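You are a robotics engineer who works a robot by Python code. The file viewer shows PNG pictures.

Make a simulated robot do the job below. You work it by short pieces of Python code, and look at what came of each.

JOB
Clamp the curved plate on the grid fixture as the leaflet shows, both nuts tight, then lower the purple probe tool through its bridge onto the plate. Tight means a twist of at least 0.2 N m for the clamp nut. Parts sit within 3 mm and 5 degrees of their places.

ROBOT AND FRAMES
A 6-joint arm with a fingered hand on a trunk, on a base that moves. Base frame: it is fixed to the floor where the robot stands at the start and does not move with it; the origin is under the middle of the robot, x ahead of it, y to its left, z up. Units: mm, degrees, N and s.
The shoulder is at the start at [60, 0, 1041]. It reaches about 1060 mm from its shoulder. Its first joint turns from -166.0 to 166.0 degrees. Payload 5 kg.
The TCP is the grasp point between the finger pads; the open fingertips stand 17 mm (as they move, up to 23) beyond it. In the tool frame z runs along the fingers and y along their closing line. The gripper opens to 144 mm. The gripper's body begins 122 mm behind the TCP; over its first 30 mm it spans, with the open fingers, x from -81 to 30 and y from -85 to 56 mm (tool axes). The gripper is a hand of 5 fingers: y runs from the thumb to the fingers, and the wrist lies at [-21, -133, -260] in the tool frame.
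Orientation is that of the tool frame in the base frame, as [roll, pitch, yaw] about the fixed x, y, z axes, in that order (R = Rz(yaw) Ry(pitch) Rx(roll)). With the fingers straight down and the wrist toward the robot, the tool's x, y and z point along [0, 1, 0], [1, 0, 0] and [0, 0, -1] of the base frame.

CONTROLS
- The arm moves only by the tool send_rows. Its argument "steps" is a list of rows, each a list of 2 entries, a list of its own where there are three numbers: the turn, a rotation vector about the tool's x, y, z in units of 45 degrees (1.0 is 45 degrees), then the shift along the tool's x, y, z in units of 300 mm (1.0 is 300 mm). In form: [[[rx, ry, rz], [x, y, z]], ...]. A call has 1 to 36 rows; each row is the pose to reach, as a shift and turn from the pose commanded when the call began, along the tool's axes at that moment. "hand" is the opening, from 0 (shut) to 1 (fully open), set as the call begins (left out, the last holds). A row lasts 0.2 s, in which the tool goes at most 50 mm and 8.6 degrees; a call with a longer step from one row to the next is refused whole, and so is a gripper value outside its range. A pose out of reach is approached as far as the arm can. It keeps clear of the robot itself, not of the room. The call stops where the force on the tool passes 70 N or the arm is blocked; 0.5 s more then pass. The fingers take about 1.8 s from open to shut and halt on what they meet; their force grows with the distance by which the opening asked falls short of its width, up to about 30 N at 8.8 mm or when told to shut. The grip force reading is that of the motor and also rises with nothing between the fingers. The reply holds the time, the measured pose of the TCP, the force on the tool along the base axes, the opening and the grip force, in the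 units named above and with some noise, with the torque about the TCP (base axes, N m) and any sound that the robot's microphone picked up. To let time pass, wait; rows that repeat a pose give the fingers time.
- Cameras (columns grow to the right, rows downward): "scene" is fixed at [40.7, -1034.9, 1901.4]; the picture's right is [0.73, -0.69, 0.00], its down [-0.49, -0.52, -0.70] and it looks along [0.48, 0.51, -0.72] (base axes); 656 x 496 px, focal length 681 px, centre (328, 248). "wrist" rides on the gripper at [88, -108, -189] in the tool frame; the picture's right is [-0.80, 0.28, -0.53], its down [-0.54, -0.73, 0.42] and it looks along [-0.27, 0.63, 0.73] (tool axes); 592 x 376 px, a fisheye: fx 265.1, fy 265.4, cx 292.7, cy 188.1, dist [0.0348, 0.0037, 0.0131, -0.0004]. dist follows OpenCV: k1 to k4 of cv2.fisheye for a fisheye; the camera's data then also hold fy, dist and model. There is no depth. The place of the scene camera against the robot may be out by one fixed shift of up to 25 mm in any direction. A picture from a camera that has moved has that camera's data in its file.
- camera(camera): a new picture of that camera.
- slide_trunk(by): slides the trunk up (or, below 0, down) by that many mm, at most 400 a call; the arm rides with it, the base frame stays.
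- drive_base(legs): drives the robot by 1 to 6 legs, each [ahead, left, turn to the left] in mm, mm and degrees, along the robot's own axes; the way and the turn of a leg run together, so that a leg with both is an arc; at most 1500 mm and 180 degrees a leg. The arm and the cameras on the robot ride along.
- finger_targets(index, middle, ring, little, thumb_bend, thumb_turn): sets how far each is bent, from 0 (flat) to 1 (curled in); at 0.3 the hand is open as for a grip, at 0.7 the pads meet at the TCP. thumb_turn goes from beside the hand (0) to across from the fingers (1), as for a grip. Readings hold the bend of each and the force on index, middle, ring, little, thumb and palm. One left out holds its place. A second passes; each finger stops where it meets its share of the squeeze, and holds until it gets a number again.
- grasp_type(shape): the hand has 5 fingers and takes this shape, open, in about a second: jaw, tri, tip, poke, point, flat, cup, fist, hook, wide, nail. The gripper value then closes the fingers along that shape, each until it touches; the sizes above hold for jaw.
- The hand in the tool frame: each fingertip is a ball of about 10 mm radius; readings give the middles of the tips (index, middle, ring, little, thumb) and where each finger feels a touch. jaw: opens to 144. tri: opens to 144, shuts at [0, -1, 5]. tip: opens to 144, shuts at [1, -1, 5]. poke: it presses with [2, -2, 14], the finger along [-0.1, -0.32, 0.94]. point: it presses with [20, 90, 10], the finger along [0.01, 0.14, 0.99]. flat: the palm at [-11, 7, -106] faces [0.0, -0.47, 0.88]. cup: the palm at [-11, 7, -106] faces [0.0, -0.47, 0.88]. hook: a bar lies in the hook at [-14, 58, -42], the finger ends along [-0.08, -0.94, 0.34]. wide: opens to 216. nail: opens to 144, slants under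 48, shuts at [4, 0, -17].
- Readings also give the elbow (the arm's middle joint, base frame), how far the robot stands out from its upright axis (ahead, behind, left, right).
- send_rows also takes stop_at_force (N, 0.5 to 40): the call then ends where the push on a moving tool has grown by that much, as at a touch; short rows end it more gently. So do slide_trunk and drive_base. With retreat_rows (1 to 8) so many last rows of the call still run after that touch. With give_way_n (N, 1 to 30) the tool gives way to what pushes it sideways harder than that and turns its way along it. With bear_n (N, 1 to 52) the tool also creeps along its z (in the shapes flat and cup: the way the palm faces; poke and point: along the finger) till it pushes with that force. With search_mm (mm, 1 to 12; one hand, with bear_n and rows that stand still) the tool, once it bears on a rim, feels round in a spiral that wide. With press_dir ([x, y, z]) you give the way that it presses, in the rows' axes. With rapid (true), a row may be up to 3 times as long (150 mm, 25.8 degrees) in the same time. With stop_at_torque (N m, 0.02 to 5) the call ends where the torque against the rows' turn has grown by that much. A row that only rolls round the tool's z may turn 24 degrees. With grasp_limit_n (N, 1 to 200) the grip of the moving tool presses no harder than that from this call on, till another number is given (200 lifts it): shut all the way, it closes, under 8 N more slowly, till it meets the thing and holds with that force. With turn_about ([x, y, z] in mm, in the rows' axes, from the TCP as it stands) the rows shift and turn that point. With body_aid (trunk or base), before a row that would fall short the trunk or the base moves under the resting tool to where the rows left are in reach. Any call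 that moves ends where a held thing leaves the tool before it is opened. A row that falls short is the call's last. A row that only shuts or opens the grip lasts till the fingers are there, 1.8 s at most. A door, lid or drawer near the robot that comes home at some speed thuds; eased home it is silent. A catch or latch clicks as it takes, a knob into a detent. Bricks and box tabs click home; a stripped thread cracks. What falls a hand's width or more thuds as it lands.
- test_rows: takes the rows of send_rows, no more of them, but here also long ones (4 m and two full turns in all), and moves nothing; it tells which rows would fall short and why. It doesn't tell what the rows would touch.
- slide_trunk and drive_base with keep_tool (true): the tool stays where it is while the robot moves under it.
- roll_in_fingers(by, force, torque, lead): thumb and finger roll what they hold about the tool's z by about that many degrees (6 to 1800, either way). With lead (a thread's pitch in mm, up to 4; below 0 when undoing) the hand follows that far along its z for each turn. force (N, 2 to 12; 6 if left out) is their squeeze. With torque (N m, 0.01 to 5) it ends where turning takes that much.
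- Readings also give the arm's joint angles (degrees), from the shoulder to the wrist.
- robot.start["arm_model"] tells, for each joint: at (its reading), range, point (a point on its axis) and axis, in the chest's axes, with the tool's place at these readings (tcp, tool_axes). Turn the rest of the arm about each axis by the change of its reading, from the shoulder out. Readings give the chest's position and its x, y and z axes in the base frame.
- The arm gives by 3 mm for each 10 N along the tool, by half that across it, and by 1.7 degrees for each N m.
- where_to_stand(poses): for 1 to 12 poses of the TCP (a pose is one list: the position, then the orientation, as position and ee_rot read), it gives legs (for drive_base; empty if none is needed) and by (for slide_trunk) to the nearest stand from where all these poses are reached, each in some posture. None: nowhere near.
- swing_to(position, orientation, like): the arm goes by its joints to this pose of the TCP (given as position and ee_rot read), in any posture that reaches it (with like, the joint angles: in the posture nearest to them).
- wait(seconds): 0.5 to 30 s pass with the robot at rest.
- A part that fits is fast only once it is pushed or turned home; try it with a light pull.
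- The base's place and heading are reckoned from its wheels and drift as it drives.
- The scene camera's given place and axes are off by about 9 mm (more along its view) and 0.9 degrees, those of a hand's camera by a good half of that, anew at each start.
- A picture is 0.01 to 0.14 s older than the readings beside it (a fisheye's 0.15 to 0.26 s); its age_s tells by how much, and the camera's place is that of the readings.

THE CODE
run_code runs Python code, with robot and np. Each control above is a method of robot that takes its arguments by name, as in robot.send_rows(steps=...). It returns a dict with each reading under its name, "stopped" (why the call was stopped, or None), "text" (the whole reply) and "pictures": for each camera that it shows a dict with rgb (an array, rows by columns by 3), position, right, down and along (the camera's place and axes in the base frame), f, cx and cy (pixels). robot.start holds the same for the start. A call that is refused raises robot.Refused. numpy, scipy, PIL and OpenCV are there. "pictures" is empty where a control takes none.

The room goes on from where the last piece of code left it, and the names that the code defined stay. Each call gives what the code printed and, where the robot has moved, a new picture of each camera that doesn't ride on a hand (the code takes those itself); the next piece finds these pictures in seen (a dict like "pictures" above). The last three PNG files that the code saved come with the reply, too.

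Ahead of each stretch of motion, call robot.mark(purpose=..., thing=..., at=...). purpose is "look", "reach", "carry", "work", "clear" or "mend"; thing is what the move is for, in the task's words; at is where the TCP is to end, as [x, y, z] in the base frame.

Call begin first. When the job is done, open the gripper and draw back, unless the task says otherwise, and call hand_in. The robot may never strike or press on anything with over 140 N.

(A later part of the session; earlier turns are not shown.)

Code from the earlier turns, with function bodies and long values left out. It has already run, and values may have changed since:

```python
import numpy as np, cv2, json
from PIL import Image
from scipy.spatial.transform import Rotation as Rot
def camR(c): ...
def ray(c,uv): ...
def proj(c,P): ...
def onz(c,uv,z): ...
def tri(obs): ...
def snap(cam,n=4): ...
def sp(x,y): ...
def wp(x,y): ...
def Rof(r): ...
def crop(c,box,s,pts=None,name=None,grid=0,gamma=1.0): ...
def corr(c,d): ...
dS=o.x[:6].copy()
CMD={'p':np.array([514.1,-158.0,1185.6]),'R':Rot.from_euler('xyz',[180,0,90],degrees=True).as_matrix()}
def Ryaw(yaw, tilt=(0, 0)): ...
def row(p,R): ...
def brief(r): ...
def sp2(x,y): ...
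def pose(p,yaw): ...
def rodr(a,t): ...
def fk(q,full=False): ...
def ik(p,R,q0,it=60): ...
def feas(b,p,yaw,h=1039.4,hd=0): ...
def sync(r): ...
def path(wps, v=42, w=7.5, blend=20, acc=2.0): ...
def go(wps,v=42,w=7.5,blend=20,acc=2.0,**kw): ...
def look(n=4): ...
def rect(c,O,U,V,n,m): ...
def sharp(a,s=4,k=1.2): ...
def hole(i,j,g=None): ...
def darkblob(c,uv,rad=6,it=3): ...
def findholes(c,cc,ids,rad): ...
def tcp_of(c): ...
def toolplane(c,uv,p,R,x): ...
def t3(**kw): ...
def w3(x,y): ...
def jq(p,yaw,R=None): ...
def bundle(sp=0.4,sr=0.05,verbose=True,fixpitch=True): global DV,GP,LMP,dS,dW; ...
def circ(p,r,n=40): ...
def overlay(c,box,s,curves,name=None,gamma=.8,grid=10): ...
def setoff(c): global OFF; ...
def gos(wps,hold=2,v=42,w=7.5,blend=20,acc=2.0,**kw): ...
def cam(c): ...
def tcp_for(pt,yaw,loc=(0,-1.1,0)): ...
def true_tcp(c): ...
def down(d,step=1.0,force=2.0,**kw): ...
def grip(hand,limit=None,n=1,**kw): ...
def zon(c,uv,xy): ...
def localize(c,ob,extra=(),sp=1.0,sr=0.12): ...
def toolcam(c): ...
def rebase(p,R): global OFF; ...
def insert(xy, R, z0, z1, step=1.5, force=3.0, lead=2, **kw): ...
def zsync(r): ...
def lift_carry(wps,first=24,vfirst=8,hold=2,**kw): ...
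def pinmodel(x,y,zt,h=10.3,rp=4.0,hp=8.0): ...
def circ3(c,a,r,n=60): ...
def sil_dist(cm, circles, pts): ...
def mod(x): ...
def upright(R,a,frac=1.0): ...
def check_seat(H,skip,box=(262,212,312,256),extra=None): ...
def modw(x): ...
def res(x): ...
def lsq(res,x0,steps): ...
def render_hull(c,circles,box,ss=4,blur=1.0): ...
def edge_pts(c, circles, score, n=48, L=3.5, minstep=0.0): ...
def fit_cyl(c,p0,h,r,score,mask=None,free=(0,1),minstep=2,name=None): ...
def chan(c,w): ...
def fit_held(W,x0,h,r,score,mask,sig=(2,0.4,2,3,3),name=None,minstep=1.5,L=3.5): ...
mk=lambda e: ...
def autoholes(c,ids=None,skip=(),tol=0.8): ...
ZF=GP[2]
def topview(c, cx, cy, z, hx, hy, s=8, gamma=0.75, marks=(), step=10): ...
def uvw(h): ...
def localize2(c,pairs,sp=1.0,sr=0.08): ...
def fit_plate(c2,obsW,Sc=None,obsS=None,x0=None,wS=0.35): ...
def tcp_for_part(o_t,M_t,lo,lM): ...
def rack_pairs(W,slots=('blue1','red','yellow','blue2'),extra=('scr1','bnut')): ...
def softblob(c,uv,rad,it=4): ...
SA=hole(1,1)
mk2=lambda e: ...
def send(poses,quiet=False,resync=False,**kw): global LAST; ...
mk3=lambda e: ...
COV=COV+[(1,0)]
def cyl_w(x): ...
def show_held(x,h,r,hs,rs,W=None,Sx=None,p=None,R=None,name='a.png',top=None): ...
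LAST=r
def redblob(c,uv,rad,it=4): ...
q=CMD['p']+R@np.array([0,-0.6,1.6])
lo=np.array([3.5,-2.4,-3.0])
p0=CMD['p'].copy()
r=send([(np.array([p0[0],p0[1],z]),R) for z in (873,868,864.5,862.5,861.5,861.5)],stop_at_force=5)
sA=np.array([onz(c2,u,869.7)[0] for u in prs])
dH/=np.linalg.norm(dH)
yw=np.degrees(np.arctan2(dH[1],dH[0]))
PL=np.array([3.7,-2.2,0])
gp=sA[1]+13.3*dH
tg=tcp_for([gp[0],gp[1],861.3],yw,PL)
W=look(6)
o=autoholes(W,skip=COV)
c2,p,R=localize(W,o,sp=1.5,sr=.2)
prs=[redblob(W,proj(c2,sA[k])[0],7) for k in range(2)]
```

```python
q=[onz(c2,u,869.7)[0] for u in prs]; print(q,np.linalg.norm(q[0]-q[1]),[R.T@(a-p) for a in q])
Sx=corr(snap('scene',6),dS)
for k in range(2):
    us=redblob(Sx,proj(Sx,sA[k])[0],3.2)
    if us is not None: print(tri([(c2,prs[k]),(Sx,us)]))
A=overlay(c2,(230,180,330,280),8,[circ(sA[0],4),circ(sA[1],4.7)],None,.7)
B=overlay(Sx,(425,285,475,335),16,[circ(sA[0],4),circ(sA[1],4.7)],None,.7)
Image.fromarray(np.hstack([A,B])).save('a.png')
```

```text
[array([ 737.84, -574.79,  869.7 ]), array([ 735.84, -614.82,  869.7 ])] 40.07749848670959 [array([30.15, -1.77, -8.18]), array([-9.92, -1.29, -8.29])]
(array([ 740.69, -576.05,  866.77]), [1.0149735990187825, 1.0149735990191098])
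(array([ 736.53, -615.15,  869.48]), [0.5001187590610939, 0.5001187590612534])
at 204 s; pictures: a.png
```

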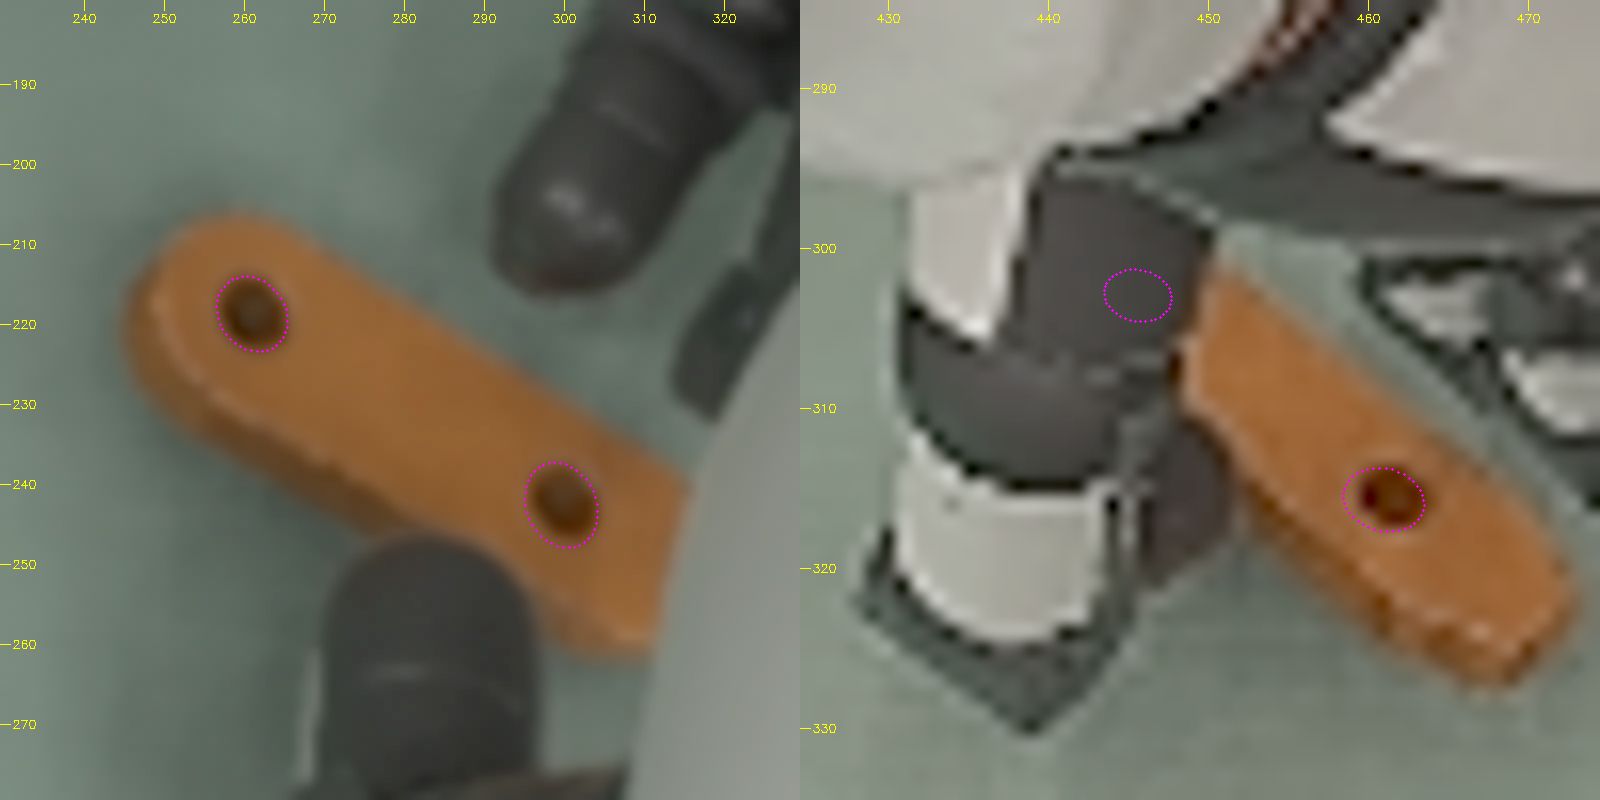

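```python
rebase(p,R)
r=grip(0,15,n=3); print(r['touch'])
if r['finger forces'][0]>5:
    tg=np.array([SA[0],SA[1],943])-Ryaw(86)@np.array([-9.9,-2,-1.8])
    robot.mark(purpose='carry',thing='first orange strap',at=[tg[0],tg[1],ZF+23])
    p0=CMD['p'].copy()
    r=send([(p0+[0,0,z],R) for z in (2,6,12,20,20)])
    print(r['fingertips'][0],r['fingertips'][4],r['touch'])
W=look(); 
overlay(toolcam(W),(220,180,330,280),9,[circ([30.1,-2,-8.2],4),circ([-9.9,-2,-8.2],4.7)],'a.png',.7)
```

```text
{'stopped': None, 'time_s': 205.7, 'position': [738.5, -606.0, 864.1], 'ee_rot': [179.9, 0.0, 86.3], 'contact_force': [-0.1, -0.5, 0.3], 'ft_torque': [-0.02, 0.0, -0.01], 'gripper_width': 13.8, 'gripper_force': 15.3, 'finger forces': [12.9, 0.0, 0.0, 0.1, 12.9, 0.0], 'joint angles': [38.4, 19.1, 0.0, 100.5, 27.2, 39.9, -71.4]}
tips [4.1, 17.5, -15.1] [2.9, -20.3, -18.6]
[[-3.1, 9.6, -7.4], None, None, None, [-2.2, -12.3, -7.1]]
{'stopped': None, 'time_s': 207.1, 'position': [737.0, -606.7, 882.1], 'ee_rot': [179.9, 0.0, 86.3], 'contact_force': [0.1, 0.9, -2.1], 'ft_torque': [-0.03, 0.02, 0.0], 'gripper_width': 13.3, 'gripper_force': 15.3, 'finger forces': [12.8, 0.1, 0.0, 0.0, 12.7, 0.1], 'joint angles': [38.5, 17.9, 0.0, 99.3, 24.6, 42.1, -69.7]}
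[4.2, 15.8, -15.8] [2.5, -21.3, -17.1] [[-2.2, 8.8, -6.7], None, None, None, [-2.6, -13.5, -6.3]]
at 207 s; pictures: scene, a.png
```

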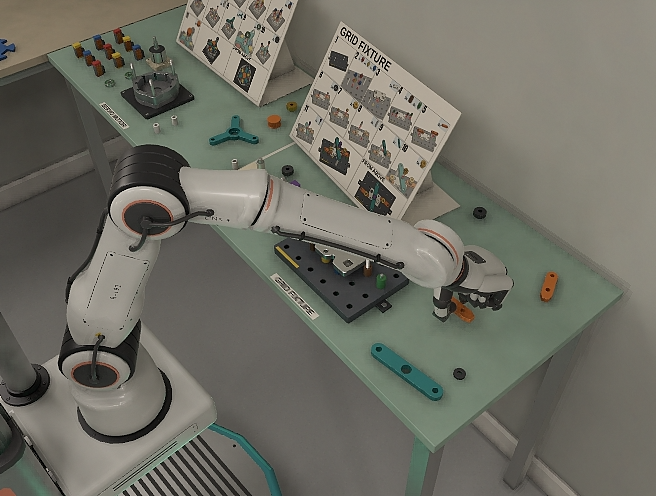

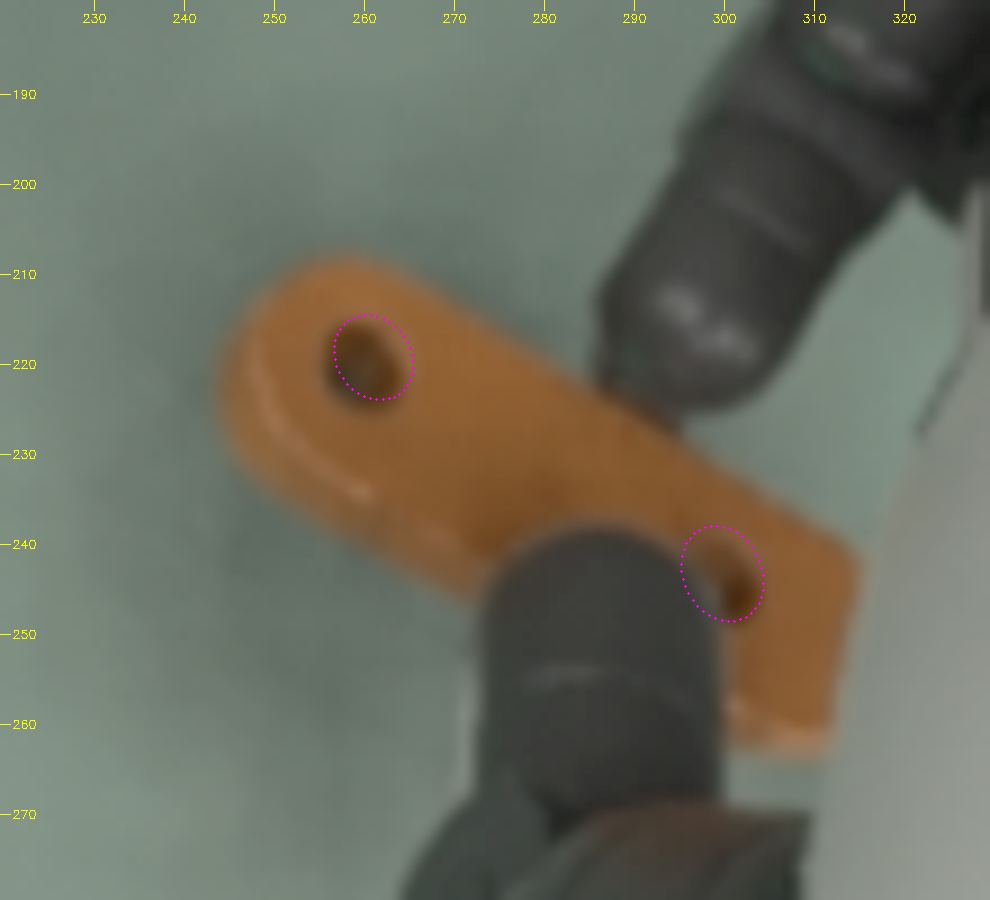

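```python
lo=np.array([-9.9,-2.3,-1.5])
tg=np.array([SA[0],SA[1],943])-Ryaw(86)@lo
p0=CMD['p'].copy()
gos([([p0[0]-10,p0[1]+25,952],Ryaw(86)),([tg[0]+10,tg[1]-45,955],Ryaw(86)),(tg,Ryaw(86))],v=34,blend=25,acc=2.5)
print(LAST['touch'])
W=look(6); o=autoholes(W,skip=COV); c2,p,R=localize(W,o,sp=1.5,sr=.2)
Sx=corr(snap('scene',6),dS)
Image.fromarray(W['rgb']).save('b.png')
overlay(c2,(220,180,330,280),9,[circ(SA+[0,0,55],4),circ(hole(1,0)+[0,0,31],3)],'a.png',.7)
```

```text
{'stopped': None, 'time_s': 211.1, 'position': [646.6, -291.7, 942.4], 'ee_rot': [-180.0, 0.5, 85.7], 'contact_force': [-0.4, -0.4, -1.5], 'ft_torque': [0.02, -0.03, 0.0], 'gripper_width': 13.1, 'gripper_force': 15.1, 'finger forces': [12.8, 0.0, 0.1, 0.0, 12.9, 0.1], 'joint angles': [2.1, -17.6, 0.0, 129.6, -12.5, 36.1, -5.0]}
[[-2.3, 8.5, -6.7], None, None, None, [-2.6, -12.5, -7.1]]
loc n 10 rms 0.16 corr [-1.33  0.57 -0.35  0.03 -0.09  0.01] tcp [ 647.28 -290.63  940.95] OFF [ 1.18  1.98 -0.55] rot [ 0.03 -0.59  0.18]
at 211 s; pictures: scene, b.png, a.png
```

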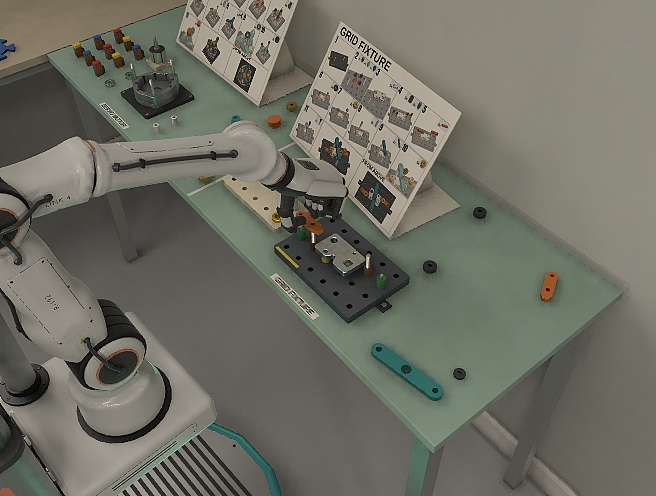

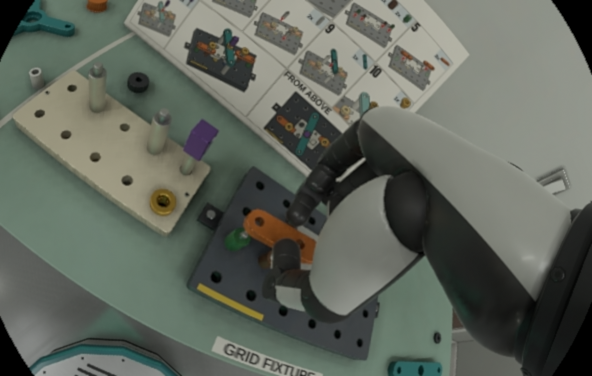

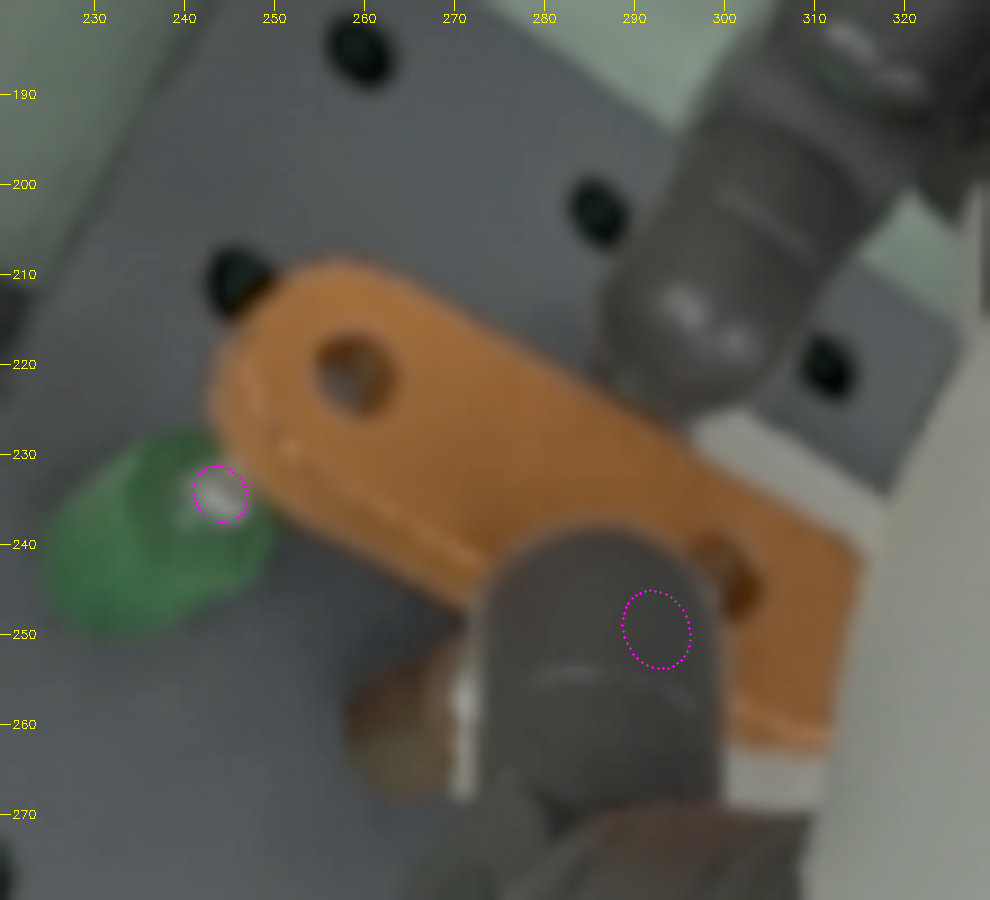

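```python
def strap_outline(ins=0,hw=10.7,L1=52.0,L2=63.8,hn=5.8):
    t=np.radians(np.linspace(-90,90,25)); r=hw-ins
    P=[(40+r*np.cos(a),r*np.sin(a)) for a in t]+[(40-L1,r),(40-L2+ins,hn-ins*.7),(40-L2+ins,-hn+ins*.7),(40-L1,-r)]
    P=np.array(P); out=[]
    for i in range(len(P)):
        a,b=P[i],P[(i+1)%len(P)]; n=max(1,int(np.linalg.norm(b-a)/1.5)); out+=[a+(b-a)*k/n for k in range(n)]
    return np.array(out)
def strap_curves(o,M,th=8.0,ch=0.8):
    # origin: middle hole on the underside, x to the heel, z up
    cs=[np.c_[strap_outline(i),np.full(len(strap_outline(i)),z)] for i,z in ((ch,0),(0,ch),(0,th-ch),(ch,th))]
    return [c@M.T+o for c in cs]
def strap_holes(o,M,th=8.0): return [circ([0,0,th-.9],4.3)@M.T+o,circ([40,0,th-.9],3.8)@M.T+o]
def Mrot(yaw,pitch=0,roll=0): return Rot.from_euler('ZYX',[yaw,pitch,roll],degrees=True).as_matrix()
o_=p+R@np.array([-9.9,-2.3,-1.5]); M_=Mrot(86,4)
cv=strap_curves(o_,M_); cv=[cv[1],cv[2]]+strap_holes(o_,M_)
A=overlay(c2,(230,190,330,280),9,cv,None,.7)
u=proj(Sx,o_)[0]
B=overlay(Sx,(u[0]-27,u[1]-27,u[0]+18,u[1]+18),18,cv+[circ(SA+[0,0,55],4)],None,.7)
Image.fromarray(np.hstack([A,B])).save('a.png')
```

```text
at 211 s; pictures: a.png
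```

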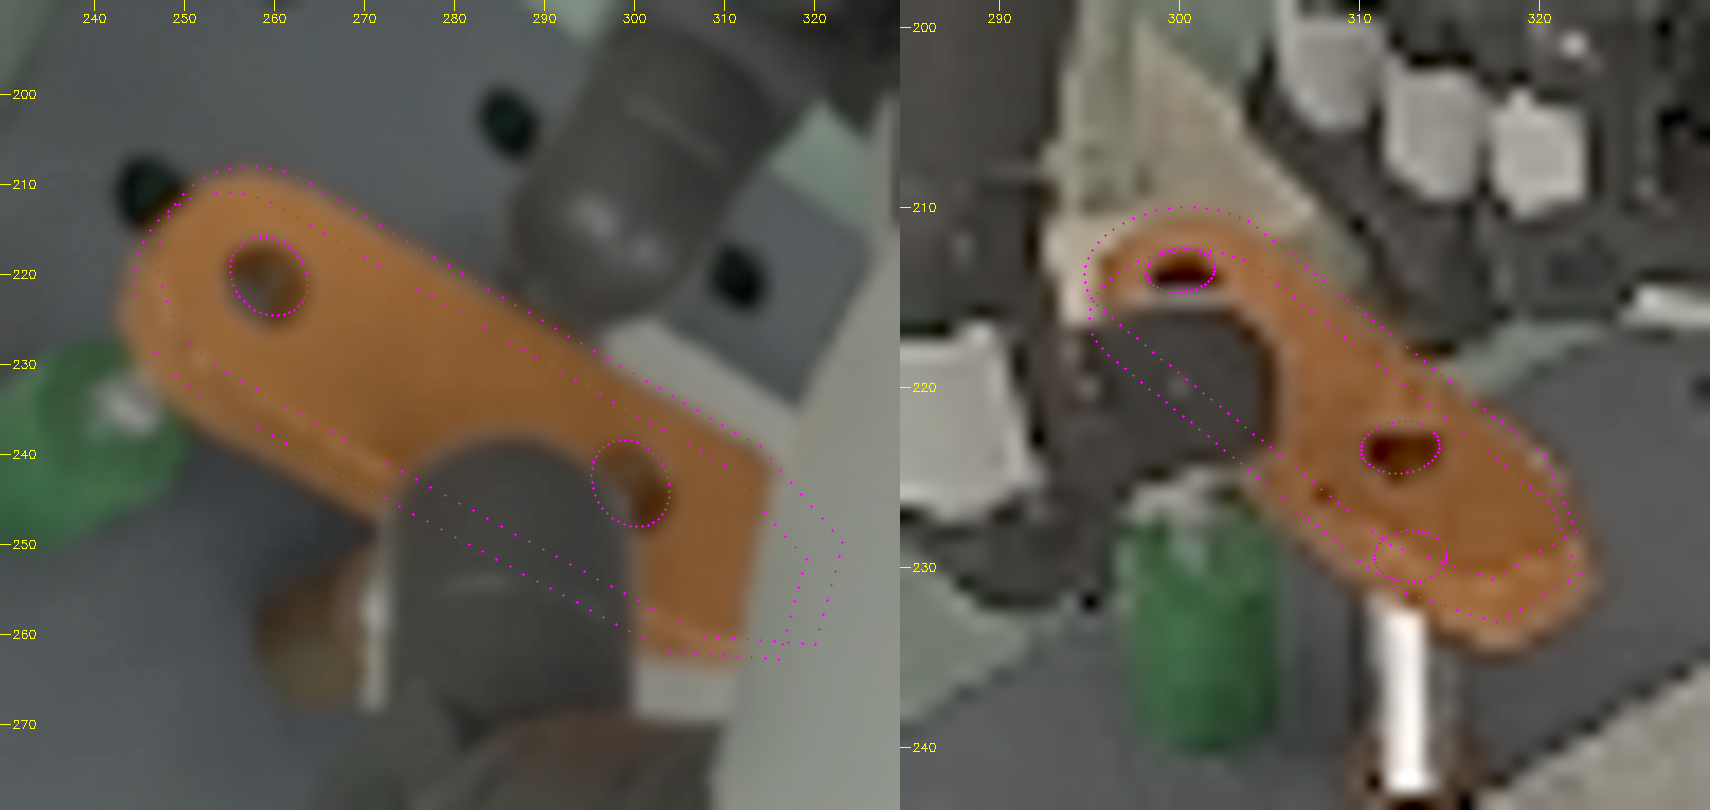

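```python
def strap_model(x):
    o=x[:3]; M=Mrot(*x[3:6]); th,hw,L2=x[6:9]; ch=0.8
    cs=[]
    for i,z in ((ch,0),(0,ch),(0,th-ch),(ch,th)):
        t=np.radians(np.linspace(-90,90,19)); r=hw-i
        P=np.array([(40+r*np.cos(a),r*np.sin(a)) for a in t]+[(14,r),(-12,r),(40-L2+i,5.8-i*.7),(40-L2+i,-5.8+i*.7),(-12,-r),(14,-r)])
        cs.append(np.c_[P,np.full(len(P),z)]@M.T+o)
    hs=np.array([[0,0,th-1.3],[40,0,th-1.3]])@M.T+o
    return cs,hs
def orange(c): a=c['rgb'].astype(float); return a[...,0]-a[...,2]
def fit_strap(x0,views,sig,pts=()):
    x0=np.array(x0,float); x=x0.copy()
    for it in range(2):
        cs,hs=strap_model(x); Es=[]
        for c,mask,L in views:
            E,s=edge_pts(c,cs,orange(c),n=70,L=L,minstep=6); Es.append(E[np.array([mask(e) for e in E])])
        def res(y):
            cs,hs=strap_model(y); out=[]
            for (c,m,L),E in zip(views,Es):
                d=sil_dist(c,cs,E)/.4; out.append(d/(1+(d/2)**2)**.25)
            for c,k,uv,s in pts: out.append((proj(c,hs[k])[0]-uv)/s)
            return np.r_[np.concatenate(out),(y-x0)/np.array(sig)]
        x,f=lsq(res,x,[.15,.15,.15,.3,.4,.5,.15,.1,.2])
    print('strap',x,'rms',np.sqrt((f**2).mean())*.4)
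    return x,Es
mw=lambda e:e[0]<311 and not(268<e[0]<303 and e[1]>236) and not (283<e[0]<298 and e[1]<232)
ms=lambda e:e[0]>305 and not (e[0]<316 and e[1]<221)
pts=[(c2,1,redblob(W,(259.3,221.2),6.5),.25),(Sx,0,redblob(Sx,(312.3,223.5),3.0),.15)]
print(pts[0][2],pts[1][2])
xs,Es=fit_strap([*o_,86,4,0,8.5,10.7,65],[(c2,mw,3),(Sx,ms,2.5)],[2,2,2,2,4,3,1,.5,2],pts)
def show_strap(xs,c2,Sx,Es=None,extra=(),name='a.png'):
    cs,hs=strap_model(xs); M=Mrot(*xs[3:6]); cv=[cs[1],cs[2],circ([0,0,0],4.3)@M.T+hs[0],circ([0,0,0],3.8)@M.T+hs[1]]+list(extra)
    A=overlay(c2,(230,190,330,280),9,cv,None,.7); u=proj(Sx,xs[:3]+M@[12,0,4])[0].astype(int); b=(u[0]-22,u[1]-20,u[0]+23,u[1]+25)
    B=overlay(Sx,b,18,cv,None,.7)
    if Es:
        for e in Es[0]: cv2.circle(A,(int((e[0]-230+.5)*9),int((e[1]-190+.5)*9)),3,(0,255,255),1)
        if len(Es)>1:
            for e in Es[1]: cv2.circle(B,(int((e[0]-b[0]+.5)*18),int((e[1]-b[1]+.5)*18)),3,(0,255,255),1)
    Image.fromarray(np.hstack([A,B])).save(name)
show_strap(xs,c2,Sx,Es)
print('in tool',R.T@(xs[:3]-p))
```

```text
[259.1 221.3] [312.39 223.74]
strap [ 643.84 -300.71  939.76   87.32    2.99    1.26   10.36   10.94   64.41] rms 0.21847720551932936
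in tool [-10.29  -2.69   1.3 ]
at 211 s; pictures: a.png
```

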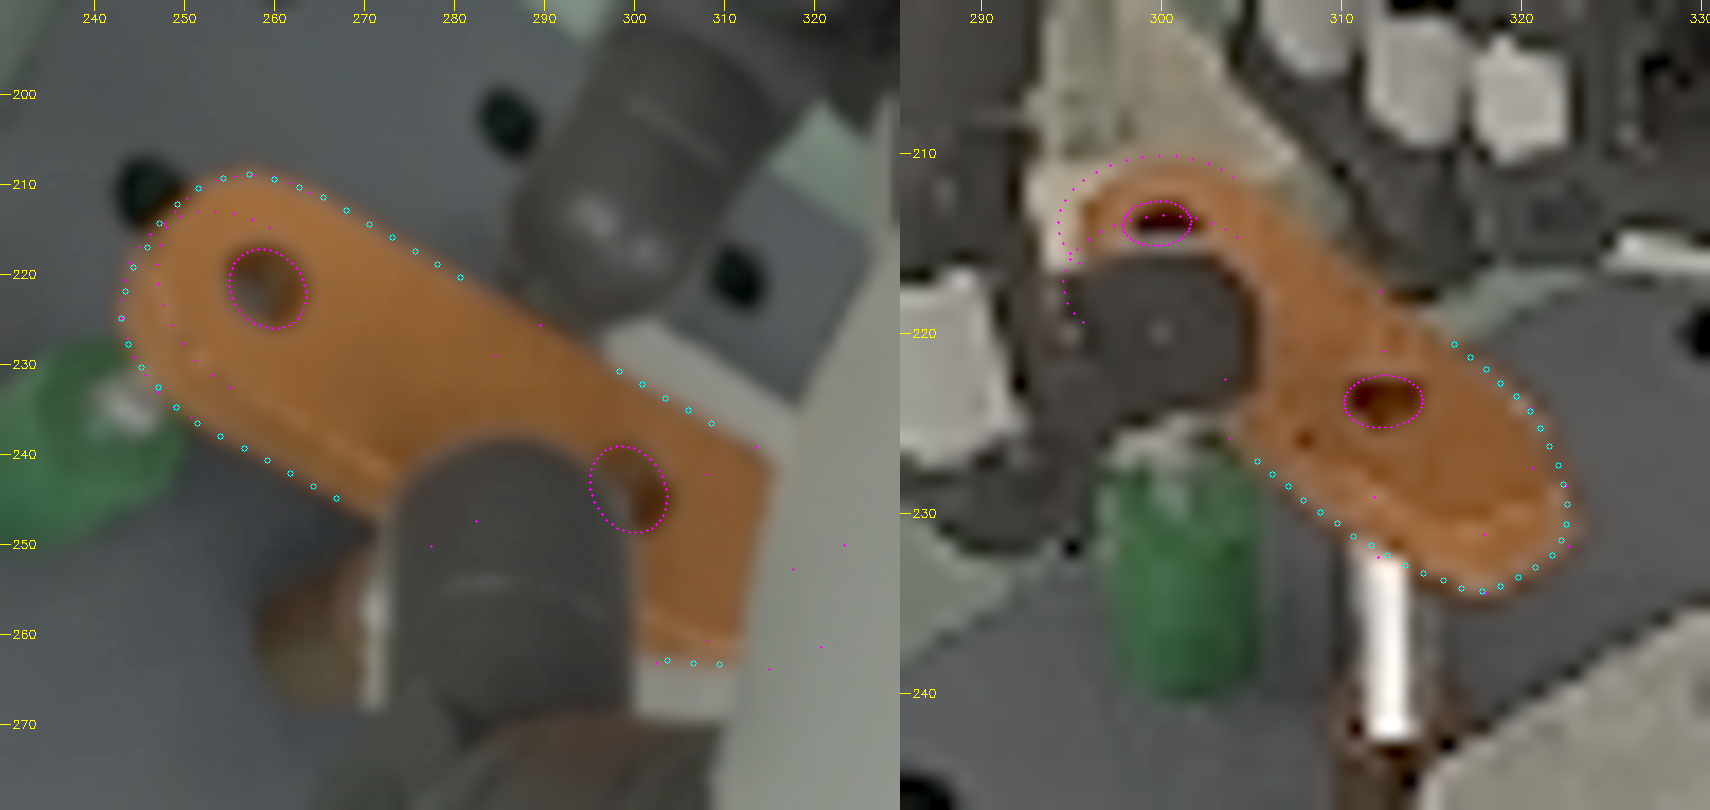

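```python
rebase(p,R)
lo=R.T@(xs[:3]-p); lM=R.T@Mrot(xs[3],xs[4],0.7)
tp,tR=tcp_for_part([SA[0],SA[1],937.5],Mrot(86.0),lo,lM)
gos([(tp,tR)],v=4,w=2,hold=2,stop_at_force=3)
W=look(6); o=autoholes(W,skip=COV); c2,p,R=localize(W,o,sp=1.5,sr=.2)
Sx=corr(snap('scene',6),dS)
def eul(M): return Rot.from_matrix(M).as_euler('ZYX',degrees=True)
x0=np.r_[p+R@lo,eul(R@lM),xs[6:]]; cs,hs=strap_model(x0)
pts=[(c2,1,redblob(W,proj(c2,hs[1])[0],6.5),.25),(Sx,0,redblob(Sx,proj(Sx,hs[0])[0],3.0),.15)]
xs,Es=fit_strap(x0,[(c2,mw,3),(Sx,ms,2.5)],[2,2,2,2,4,2,.2,.1,.3],pts)
show_strap(xs,c2,Sx,Es,[circ(SA+[0,0,55],4),circ(SA+[0,0,30],4)]); print(x0,SA,R.T@(xs[:3]-p))
```

```text
{'stopped': None, 'time_s': 212.5, 'position': [646.9, -295.9, 939.3], 'ee_rot': [179.3, -2.7, 84.6], 'contact_force': [-0.4, -0.9, -1.5], 'ft_torque': [-0.03, -0.04, 0.01], 'gripper_width': 13.1, 'gripper_force': 15.1, 'finger forces': [12.9, 0.0, 0.1, 0.0, 12.8, 0.0], 'joint angles': [4.7, -18.1, 0.0, 130.8, -5.4, 34.4, -9.5]}
loc n 10 rms 0.26 corr [-1.1  -0.05  0.12  0.02 -0.13 -0.03] tcp [ 646.63 -294.13  938.99] OFF [-0.13 -1.72 -0.27] rot [-0.13  0.31 -0.15]
strap [ 642.51 -303.42  938.05   86.52   -1.39   -1.47   10.29   10.85   64.45] rms 0.24280358441830663
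[ 643.01 -304.05  937.17   86.15   -0.3    -0.14   10.36   10.94   64.41] [ 643.12 -302.33  880.4 ] [-9.66 -3.25  0.44]
at 213 s; pictures: scene, a.png
```

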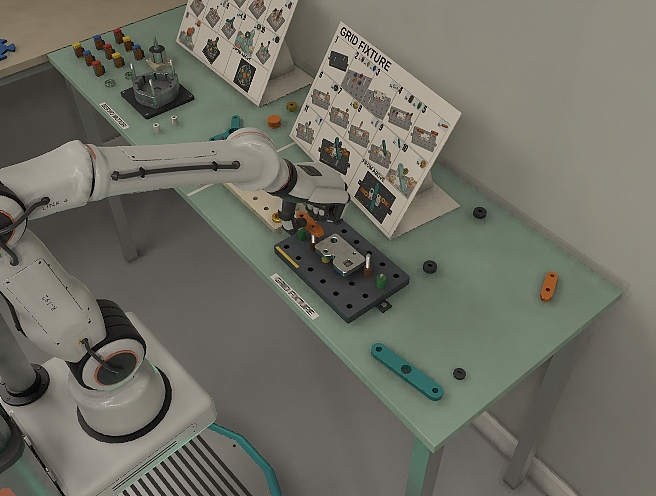

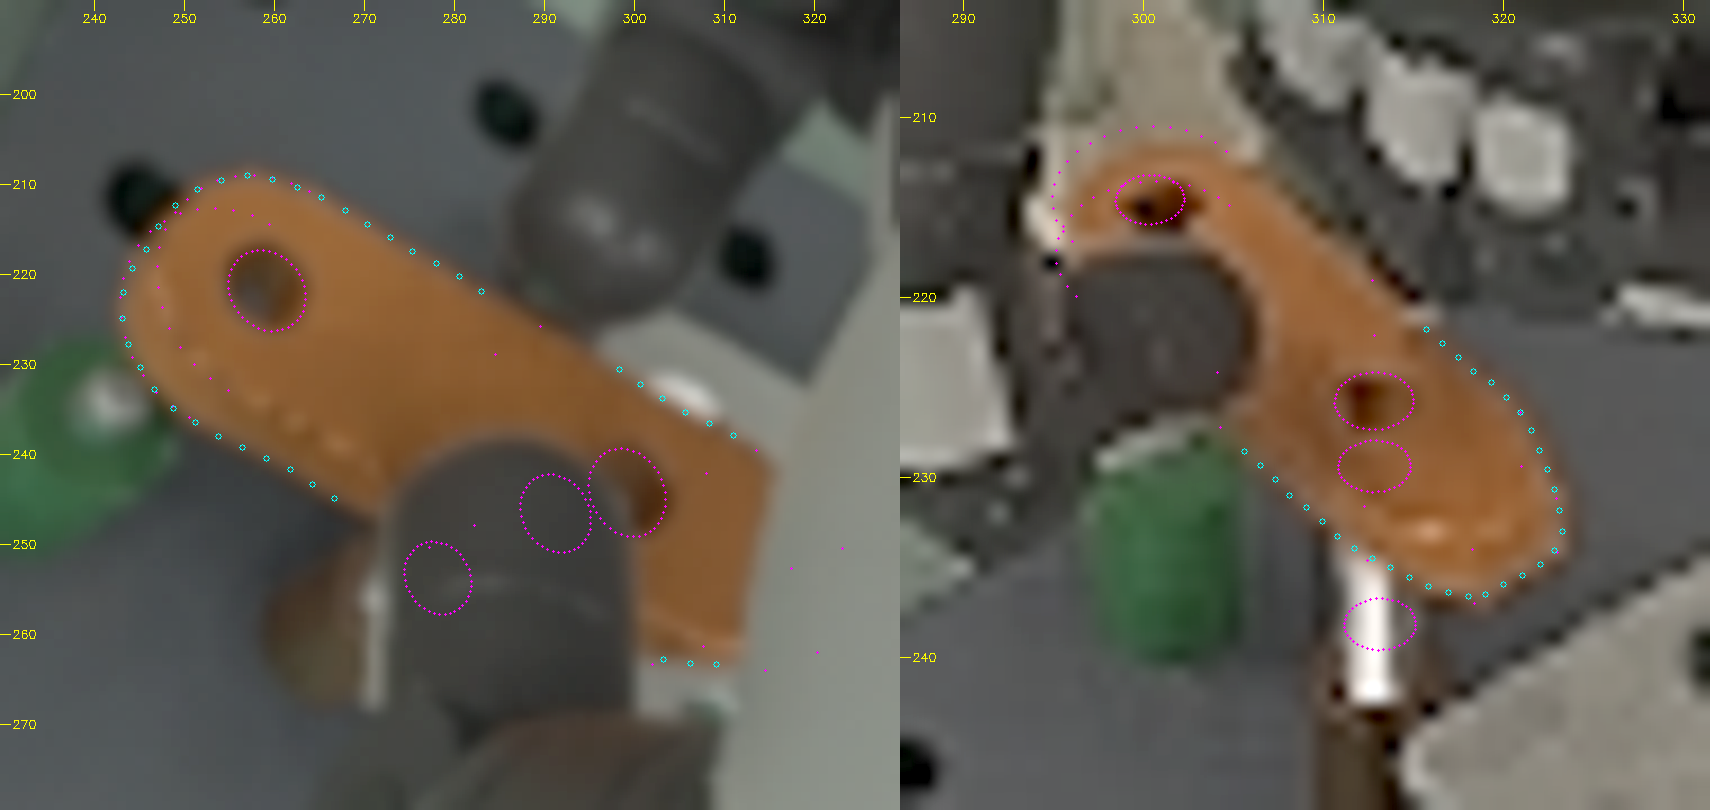

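```python
rebase(p,R)
lo=np.array([-10.0,-2.9,0.7])
d=np.array([0.3,1.4,0])
r=insert(p[:2]+d[:2],R,p[2]-0.5,p[2]-8,step=1.25,force=2.5,lead=1)
def meas_strap(ms=None,skip=(),usehole=True):
    global W,c2,p,R,Sx,xs,Es
    W=look(6); o=autoholes(W,skip=COV+list(skip)); c2,p,R=localize(W,o,sp=1.5,sr=.2)
    Sx=corr(snap('scene',6),dS)
    x0=np.r_[p+R@lo,eul(R@lM),10.2,10.85,64.4]; cs,hs=strap_model(x0)
    pts=[(c2,1,redblob(W,proj(c2,hs[1])[0],6.5),.25)] if usehole else []
    pts=[q for q in pts if q[2] is not None]
    u=proj(Sx,hs[0])[0]
    views=[(c2,mw,3.5)]
    if ms: views.append((Sx,lambda e:ms(e-u),2.5))
    xs,Es=fit_strap(x0,views,[1.5,1.5,1.5,2,4,2,.1,.1,.2],pts)
    print('pred',x0[:6],'tool',R.T@(xs[:3]-p),eul(R.T@Mrot(*xs[3:6])),eul(lM))
msA=lambda e:e[0]>-7 and not (e[0]<4 and e[1]<-3)
meas_strap(msA); show_strap(xs,c2,Sx,Es,[circ(SA+[0,0,55],4),circ(hole(1,0)+[0,0,31],3)])
```

```text
{'stopped': "stopped in row 5: the force on the tool changed by as much as was asked; the commanded pose now lies on the row's line, as far along as the tool got", 'time_s': 214.0, 'position': [647.1, -294.4, 937.1], 'ee_rot': [179.3, -2.7, 84.5], 'contact_force': [0.3, 0.4, -1.1], 'ft_torque': [-0.02, 0.0, -0.03], 'gripper_width': 12.7, 'gripper_force': 15.0, 'finger forces': [11.8, 0.1, 0.0, 0.0, 11.9, 0.1], 'joint angles': [4.4, -17.9, 0.0, 131.0, -5.5, 33.8, -8.9]}
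tips [4.3, 16.4, -15.3] [3.2, -20.7, -17.5] [[-1.4, 10.0, -6.8], None, None, None, [-1.9, -12.2, -6.9]]
loc n 10 rms 0.17 corr [-0.06 -0.13  0.22  0.05  0.11 -0.  ] tcp [ 647.34 -292.86  936.21] OFF [ 0.41 -0.13 -0.89] rot [-0.04 -0.07  0.08]
strap [ 643.06 -301.65  934.7    84.01   -1.72   -0.34   10.22   10.89   64.36] rms 0.17899130472891453
pred [ 643.52 -302.5   935.01   86.07   -0.24   -0.17] tool [-9.21 -3.45  1.04] [   0.59   -0.94 -179.61] [  -1.5    -2.4  -179.35]
at 214 s; pictures: scene, a.png
```

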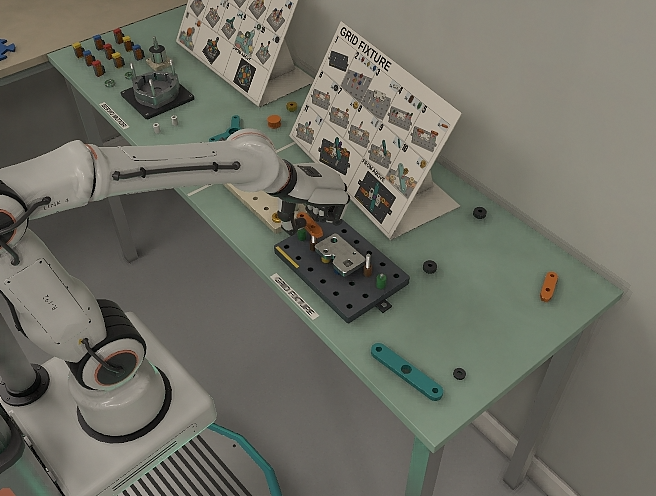

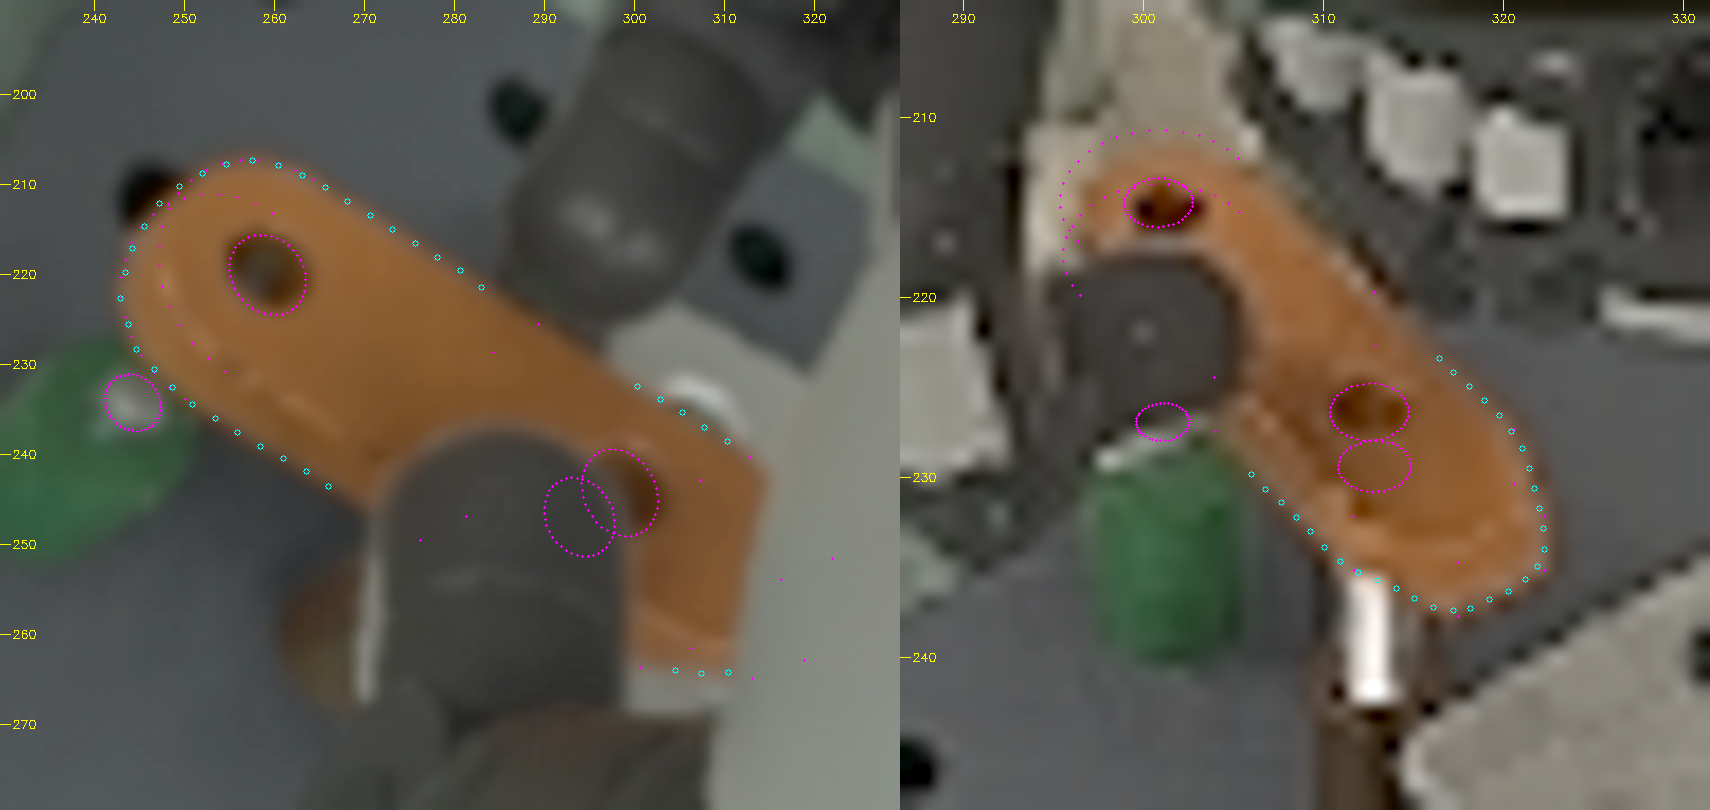

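```python
rebase(p,R)
lo=R.T@(xs[:3]-p); lM=R.T@Mrot(xs[3],-0.8,0)
r=insert(p[:2]+np.array([-0.6,0.7]),R,p[2]-0.5,p[2]-19.5,step=1.5,force=3.5,lead=1)
meas_strap(msA); show_strap(xs,c2,Sx,Es,[circ(SA+[0,0,55],4),circ(hole(1,0)+[0,0,31],3)])
```

```text
{'stopped': None, 'time_s': 217.0, 'position': [645.8, -293.3, 917.5], 'ee_rot': [179.3, -2.7, 84.6], 'contact_force': [2.1, 0.4, 0.4], 'ft_torque': [-0.01, -0.01, 0.01], 'gripper_width': 12.8, 'gripper_force': 15.5, 'finger forces': [14.0, 0.1, 0.0, 0.0, 12.1, 0.0], 'joint angles': [4.4, -17.0, 0.0, 133.0, -4.3, 30.4, -8.3]}
tips [4.1, 17.1, -15.1] [3.0, -20.2, -17.7] [[-1.8, 10.6, -5.8], None, None, None, [-1.6, -12.3, -6.9]]
loc n 8 rms 0.22 corr [-0.72 -0.68  0.88  0.03  0.34 -0.07] tcp [ 646.35 -292.77  917.5 ] OFF [-0.38 -0.61  0.79] rot [-0.19 -0.15 -0.04]
strap [ 642.11 -302.49  916.89   84.49    1.68    0.64   10.26   10.95   64.4 ] rms 0.18965294354422355
pred [ 642.08 -301.57  916.     84.04   -0.65   -0.19] tool [-10.09  -3.32   0.11] [   0.09   -4.18 -178.42] [   0.58   -1.86 -179.27]
at 217 s; pictures: scene, a.png
```

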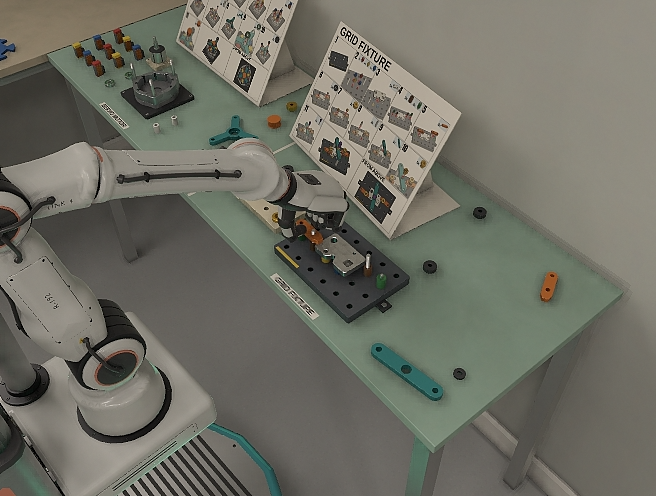

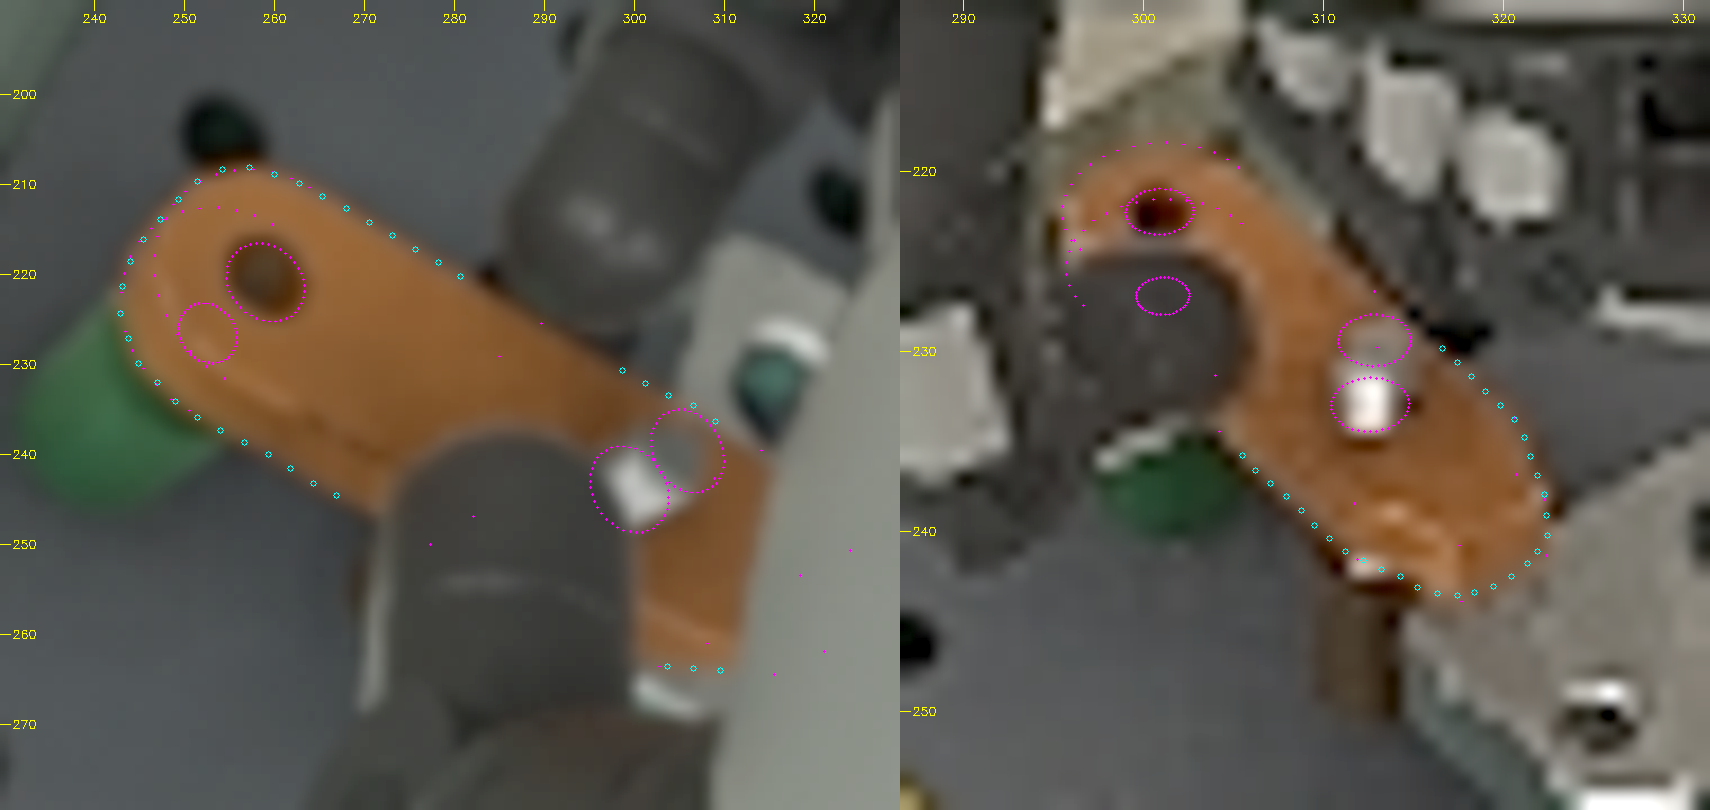

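```python
rebase(p,R)
lo=R.T@(xs[:3]-p); lM=R.T@Mrot(xs[3],0.8,0)
Rn=Mrot(0.5)@R
r=insert(p[:2]+np.array([0.4,0.0]),Rn,p[2]-1,p[2]-15,step=1.5,force=3.5,lead=1)
meas_strap(msA,usehole=False); show_strap(xs,c2,Sx,Es,[circ(SA+[0,0,55],4),circ(hole(1,0)+[0,0,31],3)])
```

```text
{'stopped': 'stopped in row 3: the held thing left the tool; the commanded pose is now the measured one', 'time_s': 218.0, 'position': [645.4, -292.4, 916.6], 'ee_rot': [179.3, -2.7, 85.1], 'contact_force': [-0.2, 0.9, -0.1], 'ft_torque': [-0.01, -0.03, -0.02], 'gripper_width': 0.1, 'gripper_force': 6.7, 'finger forces': [0.0, 0.1, 0.1, 0.1, 0.0, 0.0], 'joint angles': [4.5, -16.8, 0.0, 133.1, -3.3, 30.1, -9.6]}
tips [4.7, 7.5, -15.4] [2.7, -11.8, -17.4] None
loc n 9 rms 0.04 corr [ 0.21 -0.38  0.24  0.04 -0.01 -0.15] tcp [ 645.99 -292.19  914.98] OFF [-0.77  0.58 -1.62] rot [ 0.2   0.13 -0.06]
strap [ 641.91 -302.16  907.48   87.15   -1.29   -0.3    10.2    10.91   64.44] rms 0.3542463266190631
pred [ 641.84 -301.95  914.36   85.06    0.68    0.2 ] tool [-10.61  -3.32   6.97] [  -1.95   -1.31 -179.46] [   0.11   -3.3  -179.06]
at 218 s; pictures: scene, a.png
```

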